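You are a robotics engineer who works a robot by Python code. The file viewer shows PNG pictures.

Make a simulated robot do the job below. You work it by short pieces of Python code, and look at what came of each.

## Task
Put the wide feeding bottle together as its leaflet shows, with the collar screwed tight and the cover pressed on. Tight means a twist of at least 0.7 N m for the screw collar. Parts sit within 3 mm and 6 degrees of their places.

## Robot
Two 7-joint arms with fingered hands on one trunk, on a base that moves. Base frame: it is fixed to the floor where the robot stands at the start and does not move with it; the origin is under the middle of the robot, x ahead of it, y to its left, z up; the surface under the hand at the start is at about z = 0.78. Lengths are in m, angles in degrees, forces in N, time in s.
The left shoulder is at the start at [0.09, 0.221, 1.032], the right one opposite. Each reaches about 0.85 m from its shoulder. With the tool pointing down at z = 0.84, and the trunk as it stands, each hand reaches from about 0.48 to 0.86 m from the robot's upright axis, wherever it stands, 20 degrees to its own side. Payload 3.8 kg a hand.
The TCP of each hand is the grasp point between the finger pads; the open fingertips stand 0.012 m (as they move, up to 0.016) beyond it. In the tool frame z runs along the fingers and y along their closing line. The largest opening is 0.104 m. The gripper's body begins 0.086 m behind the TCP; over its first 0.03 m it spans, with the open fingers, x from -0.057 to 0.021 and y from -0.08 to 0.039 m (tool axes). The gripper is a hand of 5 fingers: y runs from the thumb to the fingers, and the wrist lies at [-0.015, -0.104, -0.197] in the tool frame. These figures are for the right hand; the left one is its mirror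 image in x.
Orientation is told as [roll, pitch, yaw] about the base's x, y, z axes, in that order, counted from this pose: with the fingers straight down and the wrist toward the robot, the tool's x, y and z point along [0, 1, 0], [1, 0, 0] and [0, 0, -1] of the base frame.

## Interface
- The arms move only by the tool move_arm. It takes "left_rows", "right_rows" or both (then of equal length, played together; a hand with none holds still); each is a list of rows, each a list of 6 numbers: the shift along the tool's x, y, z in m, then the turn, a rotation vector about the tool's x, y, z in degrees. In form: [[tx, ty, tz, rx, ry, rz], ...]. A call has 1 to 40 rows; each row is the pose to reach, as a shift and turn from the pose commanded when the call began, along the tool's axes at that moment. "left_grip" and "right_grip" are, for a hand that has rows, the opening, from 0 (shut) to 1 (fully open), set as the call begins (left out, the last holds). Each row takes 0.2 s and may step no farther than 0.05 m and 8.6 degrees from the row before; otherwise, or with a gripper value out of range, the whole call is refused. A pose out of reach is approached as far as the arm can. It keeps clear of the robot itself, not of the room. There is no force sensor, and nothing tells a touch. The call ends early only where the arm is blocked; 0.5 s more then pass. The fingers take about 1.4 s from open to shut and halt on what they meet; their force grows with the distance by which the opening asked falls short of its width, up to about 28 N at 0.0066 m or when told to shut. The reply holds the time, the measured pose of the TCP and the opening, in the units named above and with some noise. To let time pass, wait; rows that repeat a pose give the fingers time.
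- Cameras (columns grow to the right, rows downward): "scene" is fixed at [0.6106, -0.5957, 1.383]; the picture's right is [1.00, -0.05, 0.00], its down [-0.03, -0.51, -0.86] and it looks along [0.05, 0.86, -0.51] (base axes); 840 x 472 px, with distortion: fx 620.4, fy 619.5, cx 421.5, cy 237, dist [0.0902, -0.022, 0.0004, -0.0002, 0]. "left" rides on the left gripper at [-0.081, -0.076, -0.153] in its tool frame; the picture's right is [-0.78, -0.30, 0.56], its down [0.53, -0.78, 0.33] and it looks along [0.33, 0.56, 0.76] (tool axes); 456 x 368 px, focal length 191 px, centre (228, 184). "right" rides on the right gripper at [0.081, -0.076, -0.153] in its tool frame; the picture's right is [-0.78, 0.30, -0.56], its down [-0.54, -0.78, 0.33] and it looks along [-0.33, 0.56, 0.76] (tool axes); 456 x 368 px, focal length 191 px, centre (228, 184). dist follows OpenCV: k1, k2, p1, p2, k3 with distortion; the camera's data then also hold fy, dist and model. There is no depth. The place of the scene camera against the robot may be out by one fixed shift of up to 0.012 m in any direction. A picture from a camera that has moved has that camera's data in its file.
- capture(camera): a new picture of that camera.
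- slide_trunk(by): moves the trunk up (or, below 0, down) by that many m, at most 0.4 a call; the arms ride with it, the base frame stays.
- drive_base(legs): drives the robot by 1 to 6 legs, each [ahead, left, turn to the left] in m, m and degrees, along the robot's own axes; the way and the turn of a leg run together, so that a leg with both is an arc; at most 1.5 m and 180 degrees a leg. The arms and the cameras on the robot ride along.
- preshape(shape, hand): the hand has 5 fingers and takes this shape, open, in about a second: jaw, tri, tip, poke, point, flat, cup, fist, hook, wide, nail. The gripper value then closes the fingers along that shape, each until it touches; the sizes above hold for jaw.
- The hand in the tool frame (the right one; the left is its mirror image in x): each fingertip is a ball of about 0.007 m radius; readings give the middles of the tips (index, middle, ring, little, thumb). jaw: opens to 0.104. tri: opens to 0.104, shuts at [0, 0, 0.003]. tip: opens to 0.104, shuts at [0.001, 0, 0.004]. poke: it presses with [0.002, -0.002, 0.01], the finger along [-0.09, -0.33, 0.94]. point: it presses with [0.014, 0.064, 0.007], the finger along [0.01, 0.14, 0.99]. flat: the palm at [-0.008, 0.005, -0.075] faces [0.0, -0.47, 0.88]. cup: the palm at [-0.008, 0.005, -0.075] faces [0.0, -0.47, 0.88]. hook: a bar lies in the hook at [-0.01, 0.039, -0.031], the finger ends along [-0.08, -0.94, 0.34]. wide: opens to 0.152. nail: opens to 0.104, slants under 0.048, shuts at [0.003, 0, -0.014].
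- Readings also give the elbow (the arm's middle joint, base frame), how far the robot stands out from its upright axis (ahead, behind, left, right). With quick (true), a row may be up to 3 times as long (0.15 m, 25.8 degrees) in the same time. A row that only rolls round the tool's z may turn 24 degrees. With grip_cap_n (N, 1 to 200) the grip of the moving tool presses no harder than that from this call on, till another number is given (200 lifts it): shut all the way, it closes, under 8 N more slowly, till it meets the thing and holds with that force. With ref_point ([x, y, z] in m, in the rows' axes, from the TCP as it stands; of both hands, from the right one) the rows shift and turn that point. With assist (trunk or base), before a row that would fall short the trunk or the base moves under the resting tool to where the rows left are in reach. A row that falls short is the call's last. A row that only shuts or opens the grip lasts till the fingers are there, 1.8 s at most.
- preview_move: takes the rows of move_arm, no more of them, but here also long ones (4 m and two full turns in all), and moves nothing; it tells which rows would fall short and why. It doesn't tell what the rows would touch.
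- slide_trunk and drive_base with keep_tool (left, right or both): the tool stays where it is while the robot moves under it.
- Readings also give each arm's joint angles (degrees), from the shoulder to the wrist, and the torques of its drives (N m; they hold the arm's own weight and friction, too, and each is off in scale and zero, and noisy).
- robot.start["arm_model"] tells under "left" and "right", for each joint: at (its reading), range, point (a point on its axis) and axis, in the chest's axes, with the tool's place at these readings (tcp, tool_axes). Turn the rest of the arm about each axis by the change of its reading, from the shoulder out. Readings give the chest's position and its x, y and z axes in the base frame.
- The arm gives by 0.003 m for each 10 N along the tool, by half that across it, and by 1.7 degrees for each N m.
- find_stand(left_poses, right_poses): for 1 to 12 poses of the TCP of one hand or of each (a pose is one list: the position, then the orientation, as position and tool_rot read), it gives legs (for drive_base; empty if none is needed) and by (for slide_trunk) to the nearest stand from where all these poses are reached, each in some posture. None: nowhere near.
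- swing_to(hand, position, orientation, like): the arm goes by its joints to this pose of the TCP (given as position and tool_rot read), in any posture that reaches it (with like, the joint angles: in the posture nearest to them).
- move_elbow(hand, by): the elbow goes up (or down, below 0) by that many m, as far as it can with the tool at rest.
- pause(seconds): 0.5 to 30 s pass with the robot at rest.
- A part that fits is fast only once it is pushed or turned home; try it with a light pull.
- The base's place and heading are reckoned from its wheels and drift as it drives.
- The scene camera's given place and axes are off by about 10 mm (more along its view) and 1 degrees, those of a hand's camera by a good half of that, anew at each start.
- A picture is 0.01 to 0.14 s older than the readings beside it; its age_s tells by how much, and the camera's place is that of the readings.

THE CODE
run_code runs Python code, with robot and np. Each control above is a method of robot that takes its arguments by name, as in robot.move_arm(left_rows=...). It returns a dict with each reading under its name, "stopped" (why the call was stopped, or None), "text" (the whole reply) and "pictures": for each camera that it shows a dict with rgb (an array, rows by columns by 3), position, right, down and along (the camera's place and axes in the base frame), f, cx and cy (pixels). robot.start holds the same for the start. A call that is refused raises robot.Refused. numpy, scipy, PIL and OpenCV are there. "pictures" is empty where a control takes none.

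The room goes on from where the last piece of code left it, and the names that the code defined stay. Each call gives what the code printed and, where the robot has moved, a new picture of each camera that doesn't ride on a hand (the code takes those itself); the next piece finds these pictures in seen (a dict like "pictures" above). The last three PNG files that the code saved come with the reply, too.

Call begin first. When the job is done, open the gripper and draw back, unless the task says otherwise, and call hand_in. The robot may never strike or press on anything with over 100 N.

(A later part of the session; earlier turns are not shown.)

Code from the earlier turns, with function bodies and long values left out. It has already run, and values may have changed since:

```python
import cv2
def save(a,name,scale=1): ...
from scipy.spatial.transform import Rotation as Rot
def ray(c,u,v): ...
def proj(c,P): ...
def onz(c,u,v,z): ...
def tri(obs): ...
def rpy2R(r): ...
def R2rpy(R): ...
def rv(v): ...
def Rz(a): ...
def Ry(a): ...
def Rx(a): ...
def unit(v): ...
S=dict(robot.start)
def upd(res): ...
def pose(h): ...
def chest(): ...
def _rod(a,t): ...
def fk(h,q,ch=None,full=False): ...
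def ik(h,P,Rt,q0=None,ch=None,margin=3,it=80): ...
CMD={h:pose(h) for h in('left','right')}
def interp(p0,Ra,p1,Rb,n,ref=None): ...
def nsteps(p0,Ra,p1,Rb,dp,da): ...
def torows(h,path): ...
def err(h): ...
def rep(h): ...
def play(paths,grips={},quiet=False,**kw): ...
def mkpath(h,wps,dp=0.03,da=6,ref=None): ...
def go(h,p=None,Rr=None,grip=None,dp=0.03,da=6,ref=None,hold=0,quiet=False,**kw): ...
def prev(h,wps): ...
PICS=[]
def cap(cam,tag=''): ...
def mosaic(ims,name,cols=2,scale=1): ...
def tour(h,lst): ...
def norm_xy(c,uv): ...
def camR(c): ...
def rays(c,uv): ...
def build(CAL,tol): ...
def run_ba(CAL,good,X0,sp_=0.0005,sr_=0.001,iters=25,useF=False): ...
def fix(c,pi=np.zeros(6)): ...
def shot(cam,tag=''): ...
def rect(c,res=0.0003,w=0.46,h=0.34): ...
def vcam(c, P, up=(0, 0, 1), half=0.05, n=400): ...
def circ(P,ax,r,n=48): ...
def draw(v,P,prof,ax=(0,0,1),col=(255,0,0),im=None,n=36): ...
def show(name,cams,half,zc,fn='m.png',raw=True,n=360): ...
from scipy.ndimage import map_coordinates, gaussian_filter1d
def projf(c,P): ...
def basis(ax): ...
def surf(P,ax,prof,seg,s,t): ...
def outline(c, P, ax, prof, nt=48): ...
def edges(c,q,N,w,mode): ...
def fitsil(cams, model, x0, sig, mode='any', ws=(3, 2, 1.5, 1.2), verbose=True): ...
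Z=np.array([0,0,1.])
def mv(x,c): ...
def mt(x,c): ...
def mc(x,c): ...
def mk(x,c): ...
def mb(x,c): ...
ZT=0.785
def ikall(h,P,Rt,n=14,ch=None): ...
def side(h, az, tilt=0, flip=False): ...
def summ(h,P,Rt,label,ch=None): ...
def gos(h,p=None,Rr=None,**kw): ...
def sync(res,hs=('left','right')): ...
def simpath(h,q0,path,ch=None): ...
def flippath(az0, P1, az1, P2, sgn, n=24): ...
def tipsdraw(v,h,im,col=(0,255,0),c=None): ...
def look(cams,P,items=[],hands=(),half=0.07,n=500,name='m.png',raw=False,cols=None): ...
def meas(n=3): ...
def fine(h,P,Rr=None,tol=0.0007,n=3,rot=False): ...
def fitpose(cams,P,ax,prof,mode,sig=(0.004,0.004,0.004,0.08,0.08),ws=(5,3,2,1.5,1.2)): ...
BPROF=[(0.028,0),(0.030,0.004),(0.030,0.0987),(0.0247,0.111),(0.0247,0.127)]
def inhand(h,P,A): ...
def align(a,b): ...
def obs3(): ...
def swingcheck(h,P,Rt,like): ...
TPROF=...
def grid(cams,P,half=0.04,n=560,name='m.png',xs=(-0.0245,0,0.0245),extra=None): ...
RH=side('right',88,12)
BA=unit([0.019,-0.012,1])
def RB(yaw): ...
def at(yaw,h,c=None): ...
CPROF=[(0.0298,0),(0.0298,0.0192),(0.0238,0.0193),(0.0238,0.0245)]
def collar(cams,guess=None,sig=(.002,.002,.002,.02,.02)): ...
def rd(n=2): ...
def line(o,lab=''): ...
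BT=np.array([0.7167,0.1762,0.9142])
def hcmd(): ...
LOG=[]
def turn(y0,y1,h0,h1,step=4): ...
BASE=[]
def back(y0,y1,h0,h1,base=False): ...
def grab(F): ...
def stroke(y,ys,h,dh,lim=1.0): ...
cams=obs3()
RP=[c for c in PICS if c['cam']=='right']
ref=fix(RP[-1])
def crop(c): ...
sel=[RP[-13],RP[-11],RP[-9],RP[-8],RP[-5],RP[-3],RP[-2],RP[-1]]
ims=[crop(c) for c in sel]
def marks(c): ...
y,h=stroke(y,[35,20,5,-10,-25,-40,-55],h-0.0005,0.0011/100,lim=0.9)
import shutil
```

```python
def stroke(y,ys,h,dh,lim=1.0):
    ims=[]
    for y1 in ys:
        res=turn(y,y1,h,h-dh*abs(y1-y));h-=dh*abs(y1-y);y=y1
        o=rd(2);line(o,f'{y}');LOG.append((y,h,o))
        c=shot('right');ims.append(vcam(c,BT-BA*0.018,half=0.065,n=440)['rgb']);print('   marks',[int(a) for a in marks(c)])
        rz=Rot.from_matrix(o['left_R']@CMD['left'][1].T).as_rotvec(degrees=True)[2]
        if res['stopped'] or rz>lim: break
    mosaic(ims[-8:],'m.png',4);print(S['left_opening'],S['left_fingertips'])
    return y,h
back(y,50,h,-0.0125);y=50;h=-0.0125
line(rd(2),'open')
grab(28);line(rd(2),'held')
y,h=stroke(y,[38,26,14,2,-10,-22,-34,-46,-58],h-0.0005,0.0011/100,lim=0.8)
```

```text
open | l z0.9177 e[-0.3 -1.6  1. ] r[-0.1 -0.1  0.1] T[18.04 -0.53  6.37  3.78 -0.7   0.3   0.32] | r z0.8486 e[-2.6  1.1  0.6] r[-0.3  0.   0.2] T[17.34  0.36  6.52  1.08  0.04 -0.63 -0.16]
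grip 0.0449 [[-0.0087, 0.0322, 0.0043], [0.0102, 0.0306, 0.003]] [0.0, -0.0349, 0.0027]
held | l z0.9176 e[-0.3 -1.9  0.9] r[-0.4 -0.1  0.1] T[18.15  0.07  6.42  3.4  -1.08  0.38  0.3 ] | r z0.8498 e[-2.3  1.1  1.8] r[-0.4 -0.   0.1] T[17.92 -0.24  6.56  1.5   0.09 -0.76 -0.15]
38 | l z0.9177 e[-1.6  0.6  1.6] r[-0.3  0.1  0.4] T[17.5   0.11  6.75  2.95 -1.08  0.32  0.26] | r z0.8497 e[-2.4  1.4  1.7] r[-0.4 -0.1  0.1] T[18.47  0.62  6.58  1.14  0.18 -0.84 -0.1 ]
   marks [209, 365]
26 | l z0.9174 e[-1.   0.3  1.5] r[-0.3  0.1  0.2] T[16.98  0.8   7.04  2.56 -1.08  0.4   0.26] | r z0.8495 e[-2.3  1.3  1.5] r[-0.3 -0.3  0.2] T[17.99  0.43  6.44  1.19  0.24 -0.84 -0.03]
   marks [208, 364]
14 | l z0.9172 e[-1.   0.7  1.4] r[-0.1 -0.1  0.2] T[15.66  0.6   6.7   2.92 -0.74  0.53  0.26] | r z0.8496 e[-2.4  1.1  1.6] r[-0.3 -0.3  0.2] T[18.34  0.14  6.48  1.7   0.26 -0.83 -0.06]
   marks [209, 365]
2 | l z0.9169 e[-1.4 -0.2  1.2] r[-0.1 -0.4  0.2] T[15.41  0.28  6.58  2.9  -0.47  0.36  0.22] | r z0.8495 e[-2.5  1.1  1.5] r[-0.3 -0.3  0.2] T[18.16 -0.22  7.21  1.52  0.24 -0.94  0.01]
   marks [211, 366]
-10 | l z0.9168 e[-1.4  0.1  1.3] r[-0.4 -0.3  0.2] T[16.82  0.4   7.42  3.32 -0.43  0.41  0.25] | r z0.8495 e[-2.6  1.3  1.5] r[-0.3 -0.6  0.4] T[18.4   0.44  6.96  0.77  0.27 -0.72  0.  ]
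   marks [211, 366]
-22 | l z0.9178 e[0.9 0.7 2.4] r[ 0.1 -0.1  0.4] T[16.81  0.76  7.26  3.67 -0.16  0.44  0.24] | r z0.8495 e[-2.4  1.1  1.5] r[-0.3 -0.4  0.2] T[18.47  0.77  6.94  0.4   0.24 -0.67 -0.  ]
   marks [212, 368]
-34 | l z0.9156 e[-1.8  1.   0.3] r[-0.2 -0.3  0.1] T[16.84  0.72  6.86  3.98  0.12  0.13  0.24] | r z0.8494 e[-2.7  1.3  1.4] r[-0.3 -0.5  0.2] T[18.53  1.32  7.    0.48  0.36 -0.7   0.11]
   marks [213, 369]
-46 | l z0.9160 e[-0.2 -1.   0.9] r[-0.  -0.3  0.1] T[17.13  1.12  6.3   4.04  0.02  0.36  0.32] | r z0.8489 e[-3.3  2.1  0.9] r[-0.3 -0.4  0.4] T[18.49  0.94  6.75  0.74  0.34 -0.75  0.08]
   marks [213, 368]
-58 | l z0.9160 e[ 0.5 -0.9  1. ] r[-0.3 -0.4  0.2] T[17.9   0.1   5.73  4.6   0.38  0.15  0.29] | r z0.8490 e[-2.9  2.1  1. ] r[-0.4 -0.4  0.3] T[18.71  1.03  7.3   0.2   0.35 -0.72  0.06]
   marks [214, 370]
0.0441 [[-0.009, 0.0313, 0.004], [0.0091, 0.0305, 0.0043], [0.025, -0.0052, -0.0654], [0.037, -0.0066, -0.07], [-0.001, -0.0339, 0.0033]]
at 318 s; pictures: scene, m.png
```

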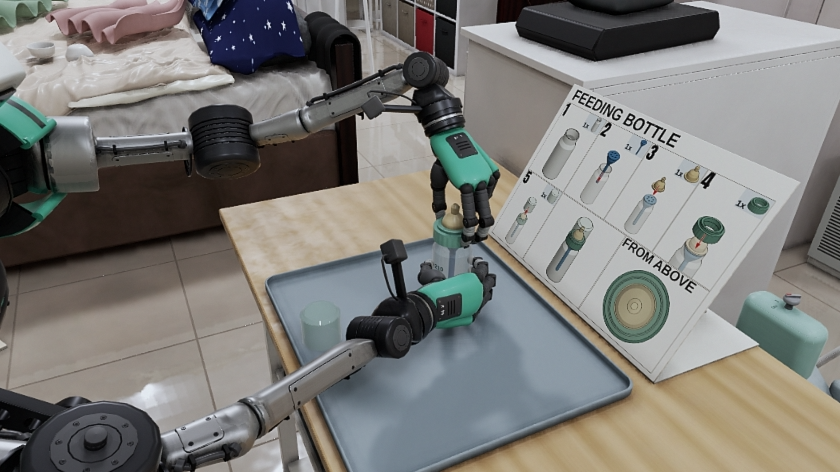

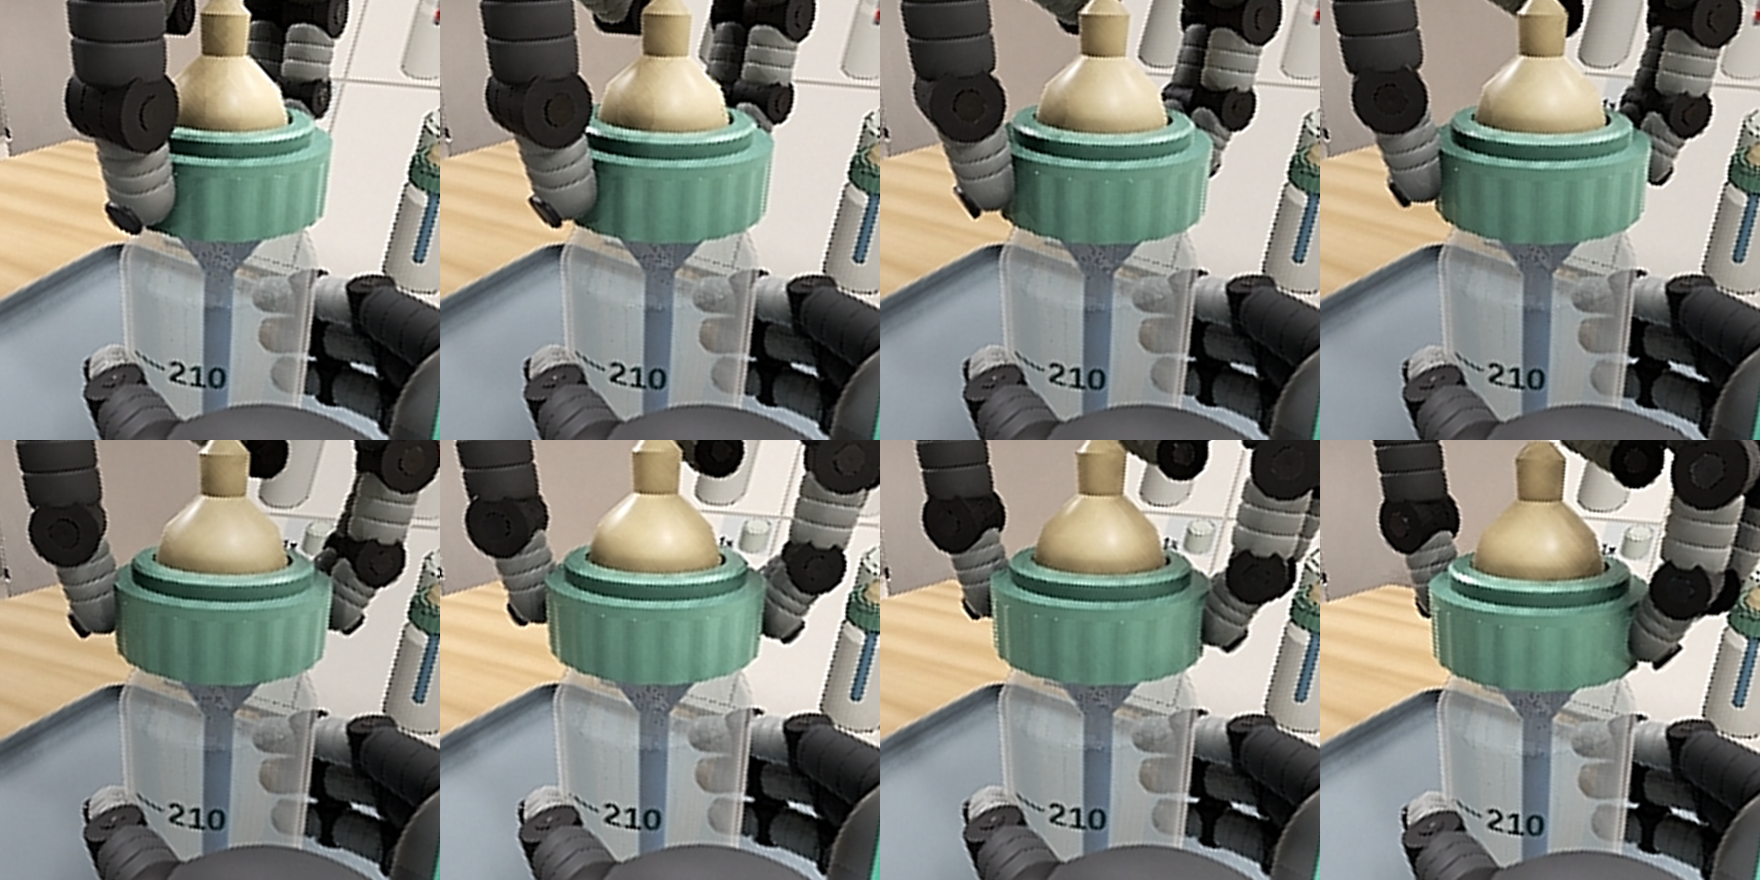

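```python
back(y,50,h,-0.0135);y=50;h=-0.0135
line(rd(2),'open')
cams=obs3()
VLOW=[(0.012,0.0235),(0.0044,0.036),(0.0044,0.095)]
def stackfit(cams,hc):
    e1,e2,a=basis(BA)
    def m(x,c):
        A=unit(a+x[3]*e1+x[4]*e2);P=BT+x[:3]
        return [(P,-A,VLOW),(P+A*(hc+x[5]),A,CPROF),(P,A,TPROF[4:])]
    x=fitsil(cams,m,np.zeros(6),(.002,.002,.001,.02,.02,.002),[(-1,0,1),'any','any'],(2,1.5,1.2))
    it=m(x,None);print('top',it[0][0],'axis',it[1][1],'collar h',hc+x[5]);return it
it=stackfit(cams,-0.012)
look(cams,BT-BA*0.02,it,[],half=0.07,n=560,name='a.png')
if np.linalg.norm(it[0][0]-BT)<0.004:
    BT=np.r_[it[0][0][:2],BT[2]];BA=it[1][1]
turn(y,y,h,h)
grab(28);line(rd(2),'held')
y,h=stroke(y,[38,26,14,2,-10,-22,-34,-46,-58],h-0.0005,0.0011/100,lim=0.8)
```

```text
open | l z0.9188 e[-0.6  0.1  3.1] r[-0.2  0.1 -0. ] T[18.04 -0.49  6.49  3.7  -0.72  0.3   0.32] | r z0.8492 e[-3.   1.1  1.2] r[-0.1 -0.2  0.3] T[18.13 -0.61  6.84  1.48  0.15 -0.78 -0.16]
n 339 med px 0.4
top [0.7162 0.1751 0.9144] axis [ 0.0157 -0.0306  0.9994] collar h -0.011349296008782274
grip 0.0442 [[-0.0116, 0.031, 0.0042], [0.0096, 0.03, 0.0039]] [0.0011, -0.0355, 0.0021]
held | l z0.9175 e[-0.3 -0.5  1.8] r[-0.4 -0.2 -0.2] T[17.84  0.08  6.4   2.96 -1.12  0.4   0.42] | r z0.8486 e[-2.3  0.5  0.6] r[-0.3 -0.2  0.4] T[17.65 -0.98  6.68  1.94  0.12 -0.9  -0.08]
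38 | l z0.9176 e[-0.7 -0.1  2.5] r[-0.  -0.2  0.2] T[17.37 -0.44  6.8   2.78 -0.92  0.39  0.3 ] | r z0.8488 e[-2.3  0.9  0.8] r[-0.3 -0.2  0.2] T[17.65  0.44  6.6   1.2   0.04 -0.77 -0.15]
   marks [213, 367]
26 | l z0.9174 e[-0.3 -0.7  2.4] r[ 0.1 -0.3  0.2] T[17.25 -0.5   7.32  3.27 -0.73  0.32  0.23] | r z0.8487 e[-2.1  0.7  0.7] r[-0.2 -0.3  0.1] T[18.1   0.79  6.95  0.63  0.18 -0.75 -0.11]
   marks [213, 369]
14 | l z0.9164 e[ 0.3 -0.1  1.6] r[ 0.  -0.2  0.1] T[16.9  -0.01  7.3   3.13 -0.76  0.68  0.3 ] | r z0.8487 e[-2.1  0.5  0.7] r[-0.2 -0.2  0.1] T[17.6  -0.84  5.96  2.06  0.08 -0.88 -0.16]
   marks [213, 368]
2 | l z0.9160 e[0.1 1.1 1.3] r[ 0.  -0.3  0.1] T[16.76  0.48  7.5   2.98 -0.64  0.46  0.25] | r z0.8486 e[-2.3  1.   0.6] r[-0.3 -0.3  0.2] T[18.65  1.05  7.04  0.78  0.23 -0.83 -0.05]
   marks [214, 368]
-10 | l z0.9156 e[ 0.4 -0.3  1.1] r[-0.2  0.   0.5] T[16.5   0.54  7.67  3.78 -0.17  0.4   0.21] | r z0.8488 e[-2.1  0.7  0.8] r[-0.3 -0.4  0.2] T[18.01  0.32  6.97  0.94  0.2  -0.68 -0.11]
   marks [215, 370]
-22 | l z0.9156 e[0.  0.5 1.2] r[-0.1 -0.5  0.1] T[16.82 -0.26  7.15  3.62 -0.06  0.38  0.24] | r z0.8488 e[-2.1  0.6  0.8] r[-0.3 -0.4  0.2] T[18.57  0.48  6.76  0.82  0.17 -0.68 -0.1 ]
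   marks [217, 372]
-34 | l z0.9154 e[0.  0.8 1.1] r[-0.  -0.5  0.4] T[17.06  0.39  6.96  3.96  0.1   0.12  0.2 ] | r z0.8487 e[-2.1  0.9  0.7] r[-0.3 -0.4  0.1] T[18.19  1.46  7.29  0.27  0.17 -0.6  -0.08]
   marks [218, 373]
-46 | l z0.9161 e[ 1.4 -1.2  2. ] r[-0.3 -0.5  0.3] T[18.36  0.36  6.91  4.86  0.55 -0.06  0.19] | r z0.8486 e[-3.1  0.7  0.6] r[-0.3 -0.4 -0.1] T[17.34  1.42  6.73 -0.19  0.18 -0.28 -0.08]
   marks [220, 376]
-58 | l z0.9152 e[ 1.3 -1.4  1.2] r[-0.3 -0.4  1. ] T[18.14  0.18  5.73  5.14  0.76 -0.71  0.06] | r z0.8490 e[-0.5  0.8  1. ] r[-0.2 -0.7 -0.6] T[17.81  2.43  7.59 -1.    0.2  -0.32 -0.06]
   marks [222, 379]
0.0437 [[-0.0088, 0.0322, 0.0041], [0.009, 0.0295, 0.0039], [0.0255, -0.0038, -0.0655], [0.0369, -0.0054, -0.07], [0.0003, -0.0339, 0.0036]]
at 349 s; pictures: scene, a.png, m.png
```

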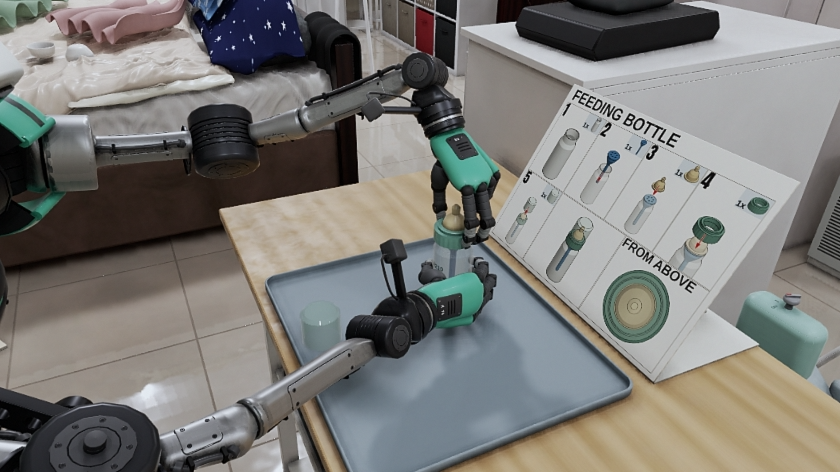

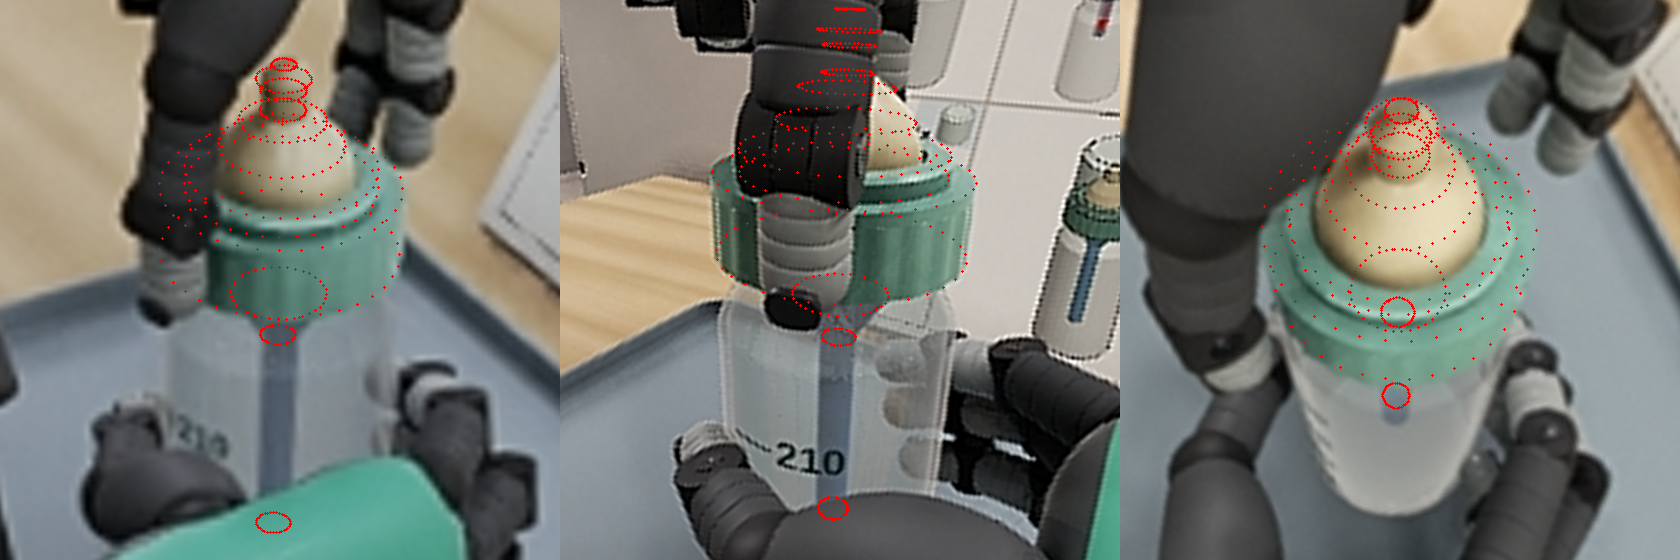

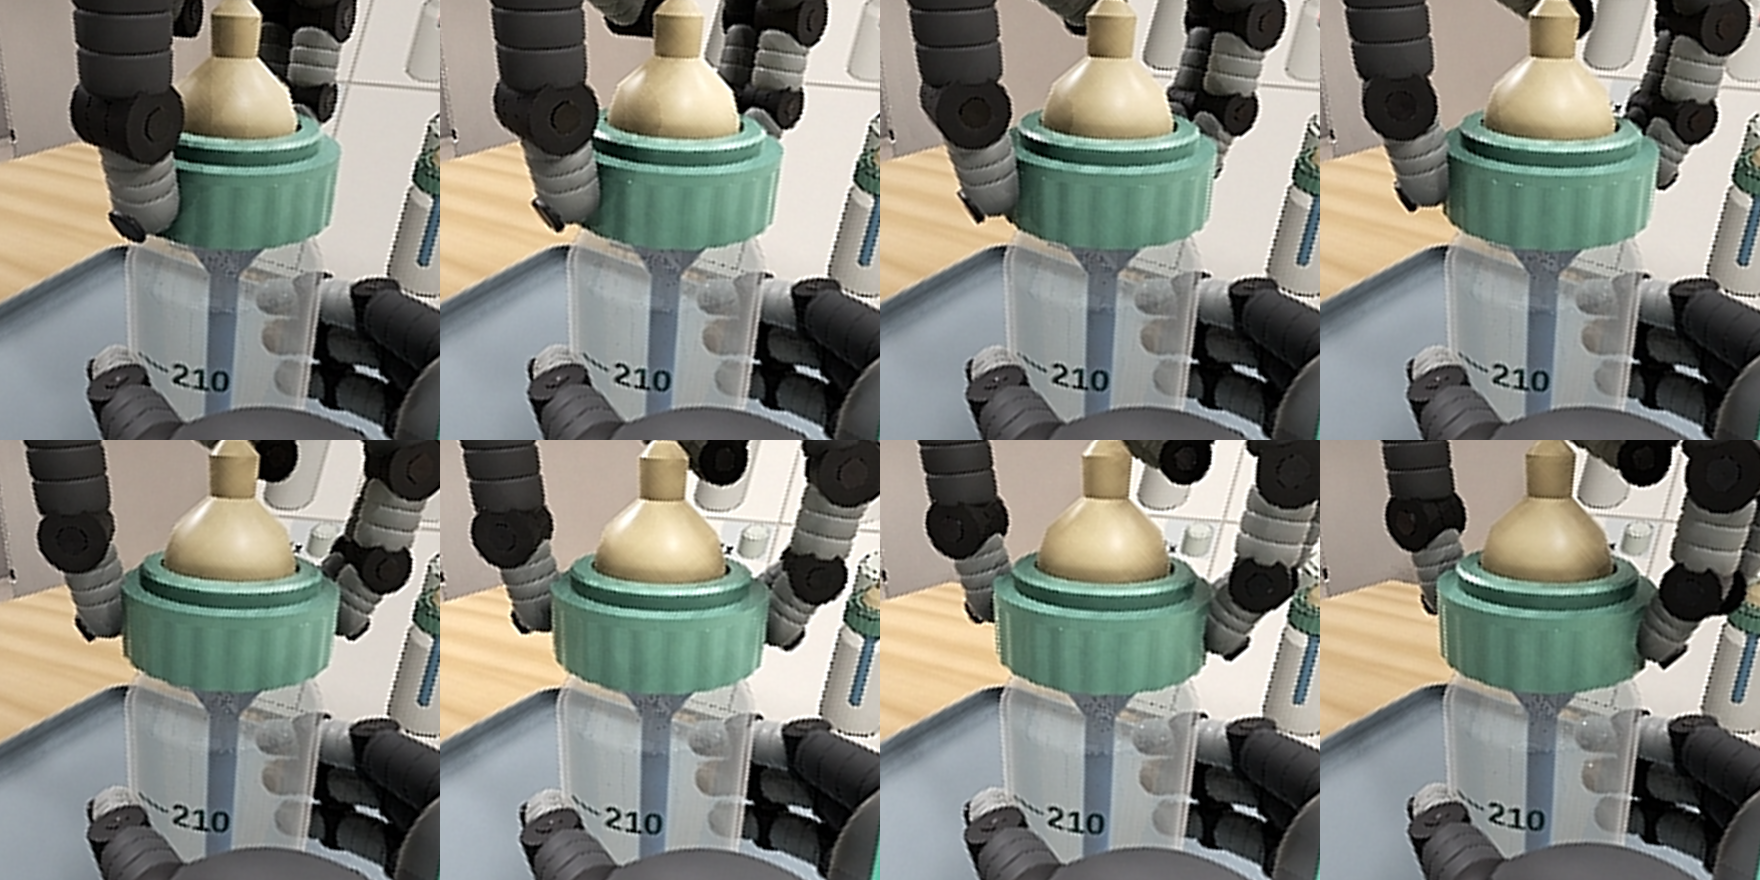

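```python
def wrench(h,o,o0):
    q=o[h+'_joint angles'];p,Rr,pts,axs=fk(h,q,full=True);c=BT
    J=np.vstack([np.cross(axs,c-pts).T,axs.T]);w=1/np.array([0.5,0.5,0.4,0.4,0.08,0.08,0.04])
    dT=o[h+'_joint torques']-o0[h+'_joint torques']
    A=np.vstack([J.T*w[:,None],np.diag([1/8]*3+[1/0.4,1/0.4,1/3])]);b=np.r_[dT*w,np.zeros(6)]
    return np.linalg.lstsq(A,b,rcond=None)[0]
def rz(o,h): return Rot.from_matrix(o[h+'_R']@CMD[h][1].T).as_rotvec(degrees=True)@BA
back(y,10,h,-0.0145);y=10;h=-0.0145
ob=rd(4);line(ob,'open');rz0={k:rz(ob,k) for k in CMD}
grab(28);line(rd(2),'held')
ims=[];TL=[]
def tighten(ys,lim):
    global y
    for y1 in ys:
        res=turn(y,y1,h,h,step=2);y=y1
        o=rd(3);dl=rz(o,'left')-rz0['left'];dr=rz(o,'right')-rz0['right']
        wl=wrench('left',o,ob);wr=wrench('right',o,ob)
        print(y,'give deg',round(dl,2),round(dr,2),'-> Nm',round(dl/1.7,2),round(-dr/1.7,2),'| joint Mz',round(-wl[5],2),round(wr[5],2),'F',np.round(wl[:3],1),np.round(wr[:3],1),'open',o['left_opening'].round(4),o['right_opening'].round(4))
        c=shot('right');ims.append(vcam(c,BT-BA*0.018,half=0.065,n=440)['rgb']);TL.append((y,dl,dr,c))
        if res['stopped'] or (dl-dr)/2/1.7>lim: break
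    mosaic(ims[-8:],'m.png',4)
tighten([6,2,-2,-6,-10,-14,-18,-22],0.95)
```

```text
open | l z0.9172 e[ 1.  -0.6  2.5] r[-0.  -0.4 -0. ] T[17.34 -0.53  7.84  3.24 -0.56  0.62  0.32] | r z0.8495 e[-2.7  0.4  1.5] r[-0.  -0.3  0.4] T[16.94 -0.39  6.17  1.58  0.1  -0.52 -0.14]
grip 0.0444 [[-0.0093, 0.0323, 0.0039], [0.01, 0.0304, 0.0042]] [-0.0005, -0.0352, 0.003]
held | l z0.9170 e[ 0.9 -0.7  2.3] r[-0.  -0.3  0.1] T[17.63 -0.37  8.05  3.22 -0.78  0.8   0.42] | r z0.8495 e[-2.8  0.3  1.5] r[-0.  -0.3  0.5] T[16.81 -0.54  6.04  1.7   0.09 -0.54 -0.21]
6 give deg 0.29 -0.17 -> Nm 0.17 0.1 | joint Mz 0.04 -0.5 F [-0.6 -1.1 -0.9] [-0.8  0.8  0. ] open 0.0441 0.0413
2 give deg 0.76 -0.67 -> Nm 0.45 0.39 | joint Mz 0.38 -1.14 F [-2.3 -1.  -0.5] [-0.9  0.8 -0.1] open 0.0439 0.0414
-2 give deg 1.26 -1.0 -> Nm 0.74 0.59 | joint Mz 0.58 -0.95 F [-4.1 -0.2  0.3] [ 0.2 -0.3 -0. ] open 0.0439 0.0414
-6 give deg 1.29 -1.21 -> Nm 0.76 0.71 | joint Mz 0.82 0.53 F [-5.1  1.   0.3] [ 2.4 -2.  -0. ] open 0.0439 0.0419
-10 give deg 1.5 -1.33 -> Nm 0.88 0.78 | joint Mz 0.92 0.15 F [-7.3  1.4  0. ] [ 3.1 -2.2 -0.6] open 0.0441 0.0419
-14 give deg 1.26 -1.21 -> Nm 0.74 0.71 | joint Mz 0.87 0.34 F [-6.3  3.   0.3] [ 2.3 -3.8  0.5] open 0.0433 0.0423
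-18 give deg 1.03 -1.07 -> Nm 0.61 0.63 | joint Mz 0.87 1.22 F [-5.4  3.7  0.1] [ 4.6 -4.2  0.3] open 0.0437 0.0422
-22 give deg 1.3 -1.21 -> Nm 0.76 0.71 | joint Mz 0.93 0.22 F [-6.5  3.5  0.2] [ 3.6 -4.1  0.3] open 0.044 0.0422
at 379 s; pictures: scene, m.png
```

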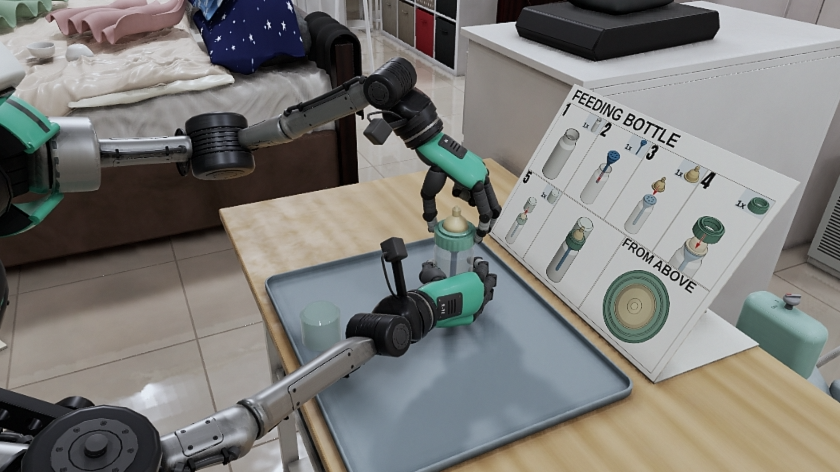

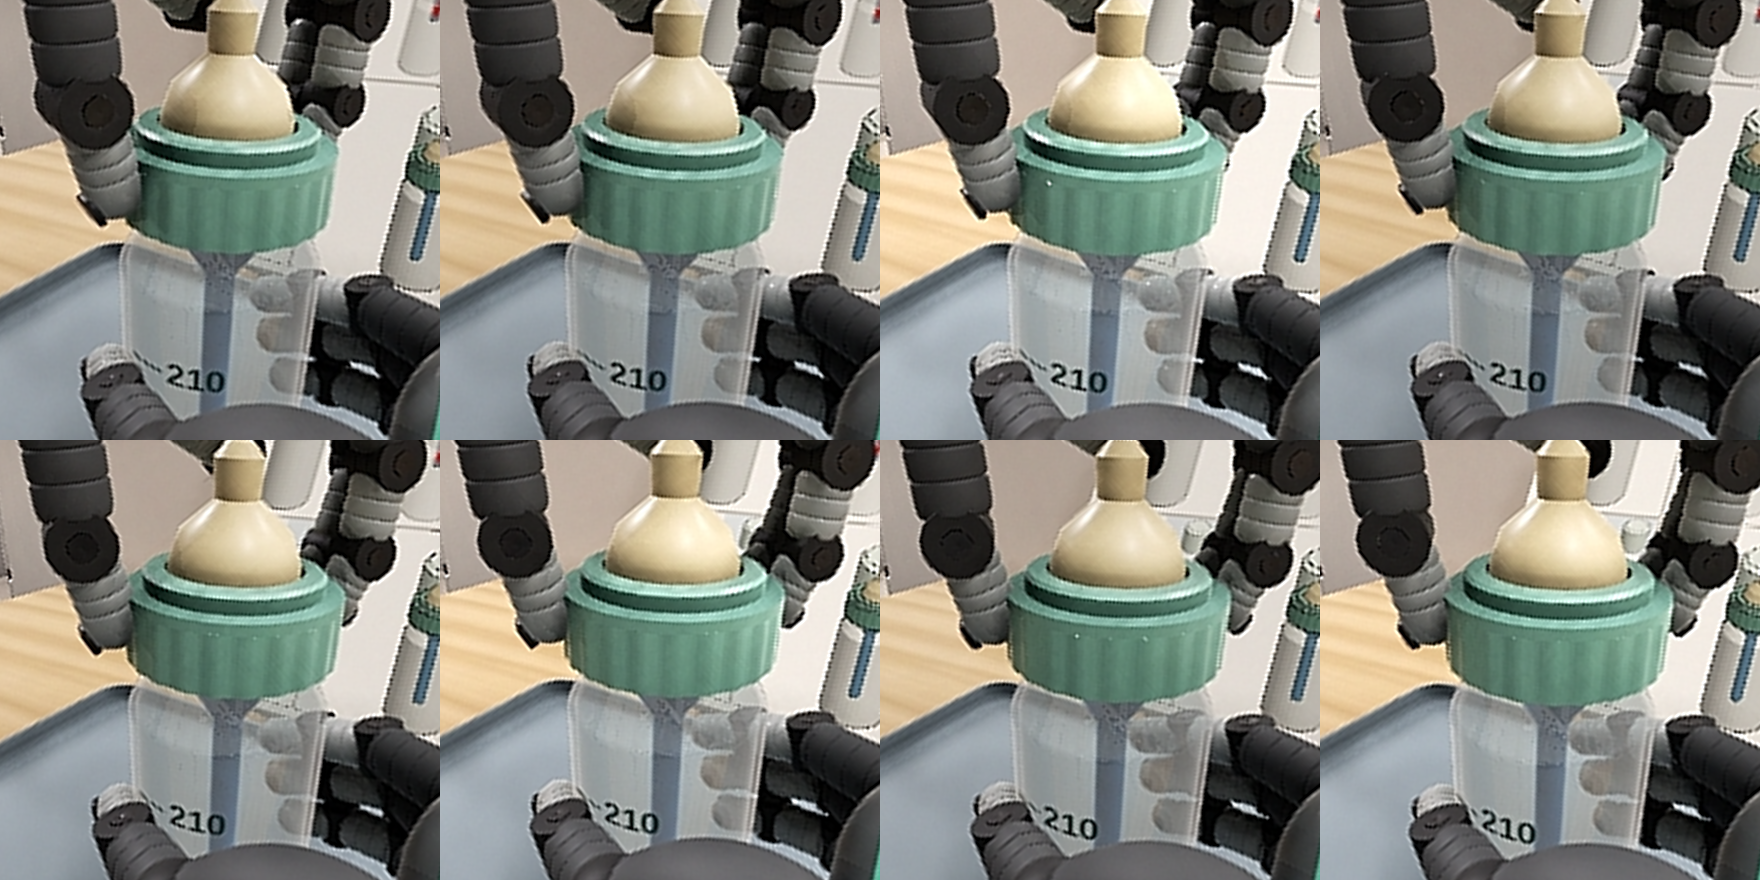

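```python
print(S['right_fingertips'],S['left_fingertips'])
def axisfit1(c,hc=-0.0135,P0=None,A0=None):
    P0=BT if P0 is None else P0;A0=BA if A0 is None else A0
    e1,e2,a=basis(A0)
    def m(x,c):
        A=unit(a+x[3]*e1+x[4]*e2);P=P0+x[:3]
        return [(P,-A,VLOW[1:]),(P+A*hc,A,CPROF),(P,A,TPROF[4:])]
    x=fitsil(c if isinstance(c,list) else [c],m,np.zeros(5),(.003,.003,.0005,.02,.02),[(-1,0,1),'any','any'],(4,3,2,1.5,1.2),verbose=False)
    it=m(x,None);return it[0][0],it[1][1]
def unwrap(c,P,A,r,h0,h1,a0=170,a1=300,res=0.25):
    e1=unit(np.cross([0,1,0],A));e2=np.cross(A,e1)
    t,hh=np.meshgrid(np.radians(np.arange(a0,a1,res)),np.arange(h1,h0,-0.00013))
    Q=P+hh[...,None]*A+r*(np.cos(t)[...,None]*e1+np.sin(t)[...,None]*e2)
    uv=projf(c,Q.reshape(-1,3)).reshape(t.shape+(2,)).astype(np.float32)
    return cv2.remap(c['rgb'],uv[...,0],uv[...,1],cv2.INTER_CUBIC)
RP=[c for c in PICS if c['cam']=='right']
seq=[fix(c) for c in RP[-12:]];labs=[-22,-34,-46,-58,6,2,-2,-6,-10,-14,-18,-22]
U=[]
for c,l in zip(seq,labs):
    P,A=axisfit1(c);a=unwrap(c,P,A,0.0298,-0.011,0.001);b=unwrap(c,P,A,0.030,-0.058,-0.043);U.append((a,b,P,A))
def ribphase(a,N):
    g=a[...,1].astype(float).mean(0);g=g-gaussian_filter1d(g,25);t=np.radians(170+0.25*np.arange(len(g)));w=np.zeros(len(g));w[160:460]=np.hanning(300)
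    return (g*w*np.exp(-1j*N*t)).sum()
print([(N,int(np.mean([abs(ribphase(u[0],N)) for u in U]))) for N in range(16,42,2)])
mosaic([np.vstack(u[:2]) for u in U],'m.png',3)
```

```text
[[0.0056, 0.0261, 0.0028], [-0.011, 0.029, 0.0043], [-0.0279, 0.0302, 0.0002], [-0.0427, 0.0282, -0.0131], [-0.0003, -0.0325, 0.0028]] [[-0.0085, 0.0338, 0.0046], [0.0097, 0.0298, 0.0035], [0.0249, -0.0051, -0.065], [0.0374, -0.0054, -0.0695], [-0.0027, -0.033, 0.003]]
[(16, 121), (18, 258), (20, 438), (22, 586), (24, 630), (26, 543), (28, 366), (30, 181), (32, 61), (34, 57), (36, 55), (38, 40), (40, 26)]
at 379 s; pictures: m.png
```

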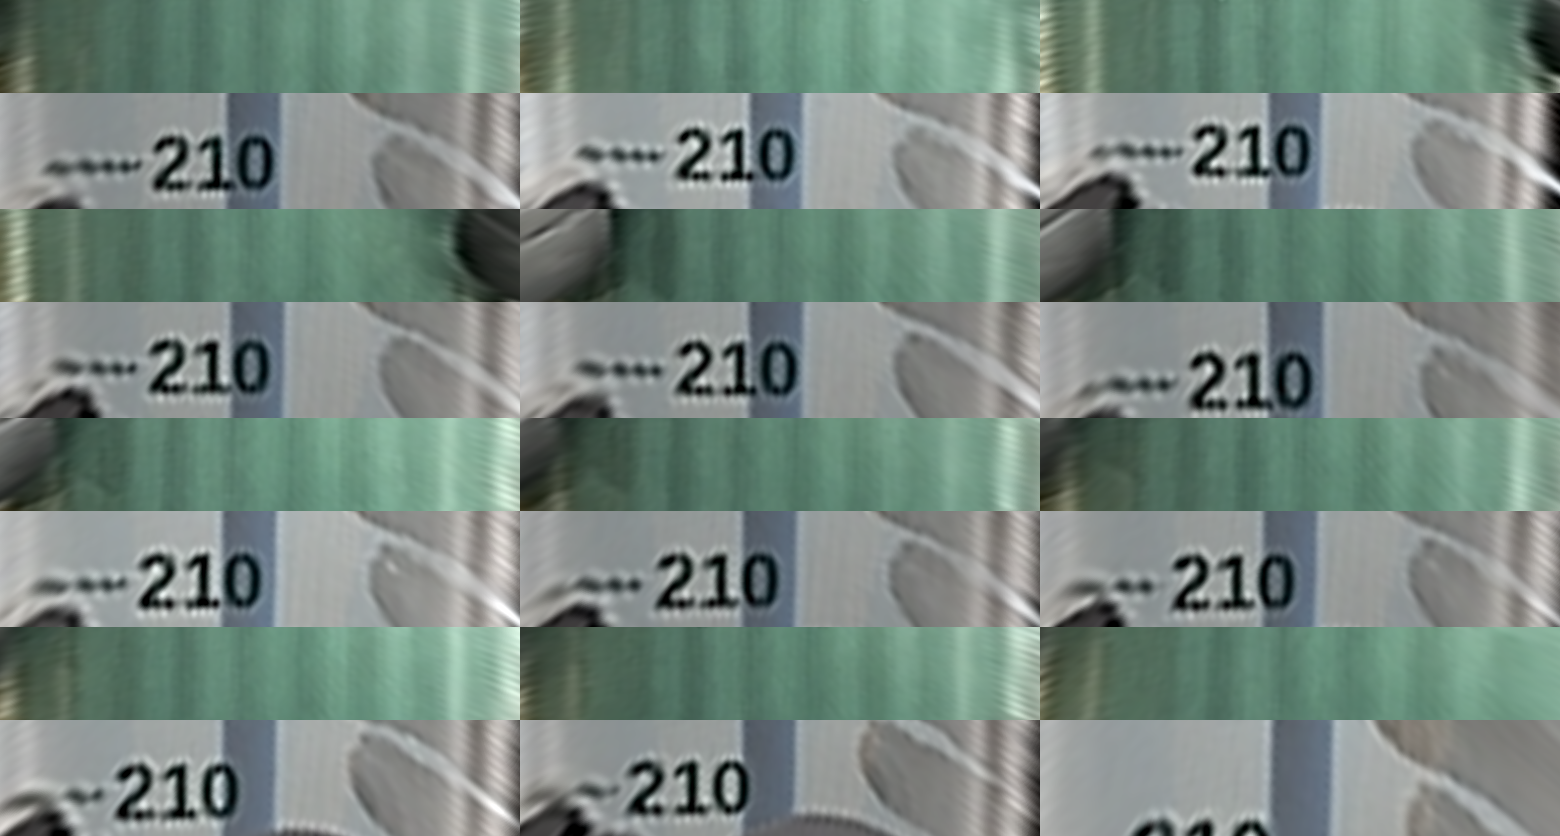

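```python
tmpl=cv2.cvtColor(U[1][1],cv2.COLOR_RGB2GRAY)[28:95,150:230]
def angles(c,P0=None,A0=None):
    P,A=axisfit1(c,P0=P0,A0=A0);a=unwrap(c,P,A,0.0298,-0.011,0.001);b=unwrap(c,P,A,0.030,-0.066,-0.038)
    r=cv2.matchTemplate(cv2.cvtColor(b,cv2.COLOR_RGB2GRAY),tmpl,cv2.TM_CCOEFF_NORMED);j,i=np.unravel_index(r.argmax(),r.shape)
    ab=(i-150)*0.25;ac=-np.degrees(np.angle(ribphase(a,24)))/24
    return ab,ac,(ac-ab)%15,r.max(),P,A
for c,l in zip(seq,labs):
    ab,ac,rel,s,P,A=angles(c);print(l,'bottle',ab,'collar mod15',round(ac%15,1),'rel',round(rel,1),round(float(s),2),P,A)
```

```text
-22 bottle -0.75 collar mod15 3.0 rel 3.7 0.95 [0.7173 0.1735 0.9147] [ 0.0265 -0.0143  0.9995]
-34 bottle 0.0 collar mod15 6.9 rel 6.9 1.0 [0.7147 0.1744 0.914 ] [0.042  0.0095 0.9991]
-46 bottle -1.0 collar mod15 9.6 rel 10.6 0.98 [0.7148 0.1726 0.9146] [0.0387 0.0096 0.9992]
-58 bottle -1.5 collar mod15 0.6 rel 2.1 0.95 [0.7166 0.174  0.9144] [ 0.0257 -0.0208  0.9995]
6 bottle 0.5 collar mod15 3.4 rel 2.9 0.96 [0.7151 0.1725 0.9158] [ 0.0353 -0.0344  0.9988]
2 bottle -1.25 collar mod15 1.2 rel 2.4 0.9 [0.7182 0.1738 0.9147] [ 0.0215 -0.0651  0.9976]
-2 bottle -3.75 collar mod15 11.5 rel 0.2 0.94 [0.7177 0.1719 0.915 ] [ 0.0215 -0.0359  0.9991]
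-6 bottle -4.5 collar mod15 7.5 rel 12.0 0.93 [0.7175 0.1717 0.9152] [ 0.0177 -0.0362  0.9992]
-10 bottle -5.5 collar mod15 4.5 rel 10.0 0.92 [0.7176 0.172  0.9141] [ 0.0075 -0.0384  0.9992]
-14 bottle -9.5 collar mod15 13.8 rel 8.3 0.93 [0.7168 0.1716 0.9152] [ 0.0031 -0.0267  0.9996]
-18 bottle -11.75 collar mod15 10.9 rel 7.6 0.96 [0.7168 0.1693 0.9145] [ 0.0184 -0.0178  0.9997]
-22 bottle -13.25 collar mod15 0.9 rel 14.2 0.55 [0.72   0.178  0.9113] [-0.0522 -0.0739  0.9959]
at 379 s; pictures: none, as the robot has not moved
```

```python
turn(y,y+8,h,h,step=2);y+=8
line(rd(2),'unwound')
play({'left':[CMD['left']]},{'left':0.8},quiet=True)
play({'right':[CMD['right']]*3},{'right':0.3},grip_cap_n=4,quiet=True)
play({'right':[CMD['right']]},{'right':0.85},quiet=True)
upd(robot.pause(seconds=1.0))
cams=obs3()
P,A=axisfit1(cams,P0=np.array([0.717,0.172,0.9145]),A0=Z);print(P,A)
look(cams,P-A*0.04,[(P-A*0.1295,A,BPROF[:3]),(P-A*0.0135,A,CPROF)],['right'],half=0.09,n=560)
print(angles(cams[1],P,A))
```

```text
unwound | l z0.9162 e[ 1.3 -2.3  1.5] r[-0.1 -0.4  0.6] T[17.07  1.77  7.43  3.   -0.4  -0.26 -0.23] | r z0.8484 e[-0.6  3.1  0.4] r[-0.7 -0.3 -0.4] T[18.52  2.84  6.41 -0.01  0.32 -0.66  0.08]
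[0.7147 0.1709 0.9137] [0.0062 0.0238 0.9997]
(np.float64(-6.5), np.float64(1.0070569926091886), np.float64(7.507056992609188), np.float32(0.9536893), array([0.7149, 0.1712, 0.9135]), array([0.0183, 0.0294, 0.9994]))
at 386 s; pictures: scene, m.png
```

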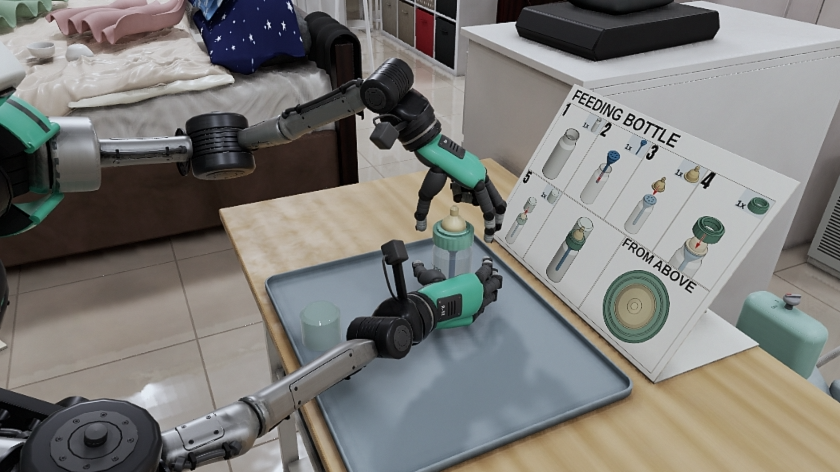

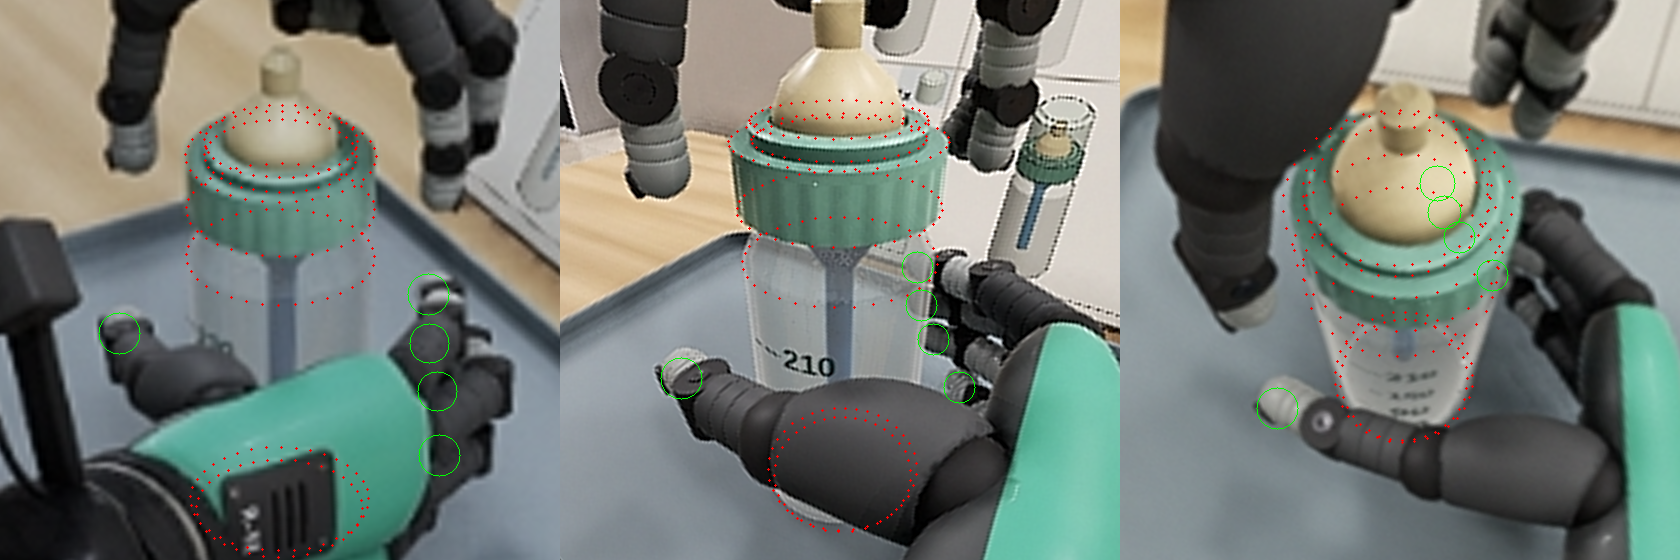

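```python
PB2=np.array([0.7147,0.171,ZT])
PH2=PB2+[0,0,0.064]+RH[:,2]*0.036+RH[:,1]*0.002+[0,0,0.004]
print(PH2,prev('right',[(PH2,RH)]).split('\n')[0])
gos('right',PH2+[0.002,-0.001,0],RH,dp=0.005,grip=0.9)
m=meas(2);print('bottle axis in tool',m['right'][1].T@(PB2+[0,0,0.068]-m['right'][0]))
c0=obs3();print(axisfit1(c0,P0=PB2+[0,0,0.129],A0=Z))
play({'right':[CMD['right']]},{'right':0.0},grip_cap_n=4,quiet=True)
upd(robot.pause(seconds=1.5));print(S['right_opening'],S['right_fingertips'])
for F in(10,20,200):
    play({'right':[CMD['right']]*5},{'right':0.0},grip_cap_n=F,quiet=True);print(F,S['right_opening'],S['right_fingertips'])
line(rd(2),'wrap')
cams=obs3()
P,A=axisfit1(cams,P0=PB2+[0,0,0.129],A0=Z);print(P,A)
look(c0+cams,P-A*0.04,[(P-A*0.1295,A,BPROF[:3]),(P-A*0.0135,A,CPROF)],['right'],half=0.09,n=500,cols=3)
```

```text
[0.7179 0.2061 0.8455] every row is in reach
right pos [0.7171 0.2056 0.8481] rot [78.0, -0.1, -1.6] open 0.092 err mm [-2.8  0.5  2.6] deg [-0.  -0.1  0.4] q [92.7, 4.9, -90.1, 54.4, -124.1, -0.4, -74.9]
bottle axis in tool [-0.0025 -0.0014 -0.0349]
(array([0.7141, 0.1708, 0.9137]), array([0.0076, 0.0279, 0.9996]))
0.0311 [[0.006, 0.0176, 0.0034], [-0.0111, 0.0068, 0.0049], [-0.0273, 0.0136, -0.0006], [-0.0421, 0.042, -0.0125], [0.0006, -0.0393, 0.0036]]
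10 0.0268 [[0.0061, 0.0136, 0.0028], [-0.011, 0.0053, 0.0036], [-0.0282, 0.0135, 0.0], [-0.044, 0.0396, -0.0127], [0.0018, -0.0312, 0.0023]]
20 0.0261 [[0.0065, 0.012, 0.0025], [-0.0115, 0.0038, 0.0021], [-0.0281, 0.0125, 0.0002], [-0.0429, 0.0359, -0.0118], [0.0016, -0.0267, 0.0008]]
200 0.0244 [[0.0057, 0.0116, 0.0011], [-0.0105, 0.0031, 0.0023], [-0.0267, 0.0124, -0.001], [-0.0426, 0.0292, -0.0123], [0.0004, -0.0241, -0.0002]]
wrap | l z0.9160 e[-0.2  1.5  1.3] r[-0.1 -0.2  0.2] T[17.27 -0.21  7.78  3.64 -0.23  0.8   0.34] | r z0.8480 e[-2.8  0.5  2.5] r[-0.  -0.1  0.4] T[19.11 -0.84  7.18  1.32  0.09 -1.14 -0.09]
[0.7141 0.1705 0.9141] [0.001  0.0317 0.9995]
at 396 s; pictures: scene, m.png
```

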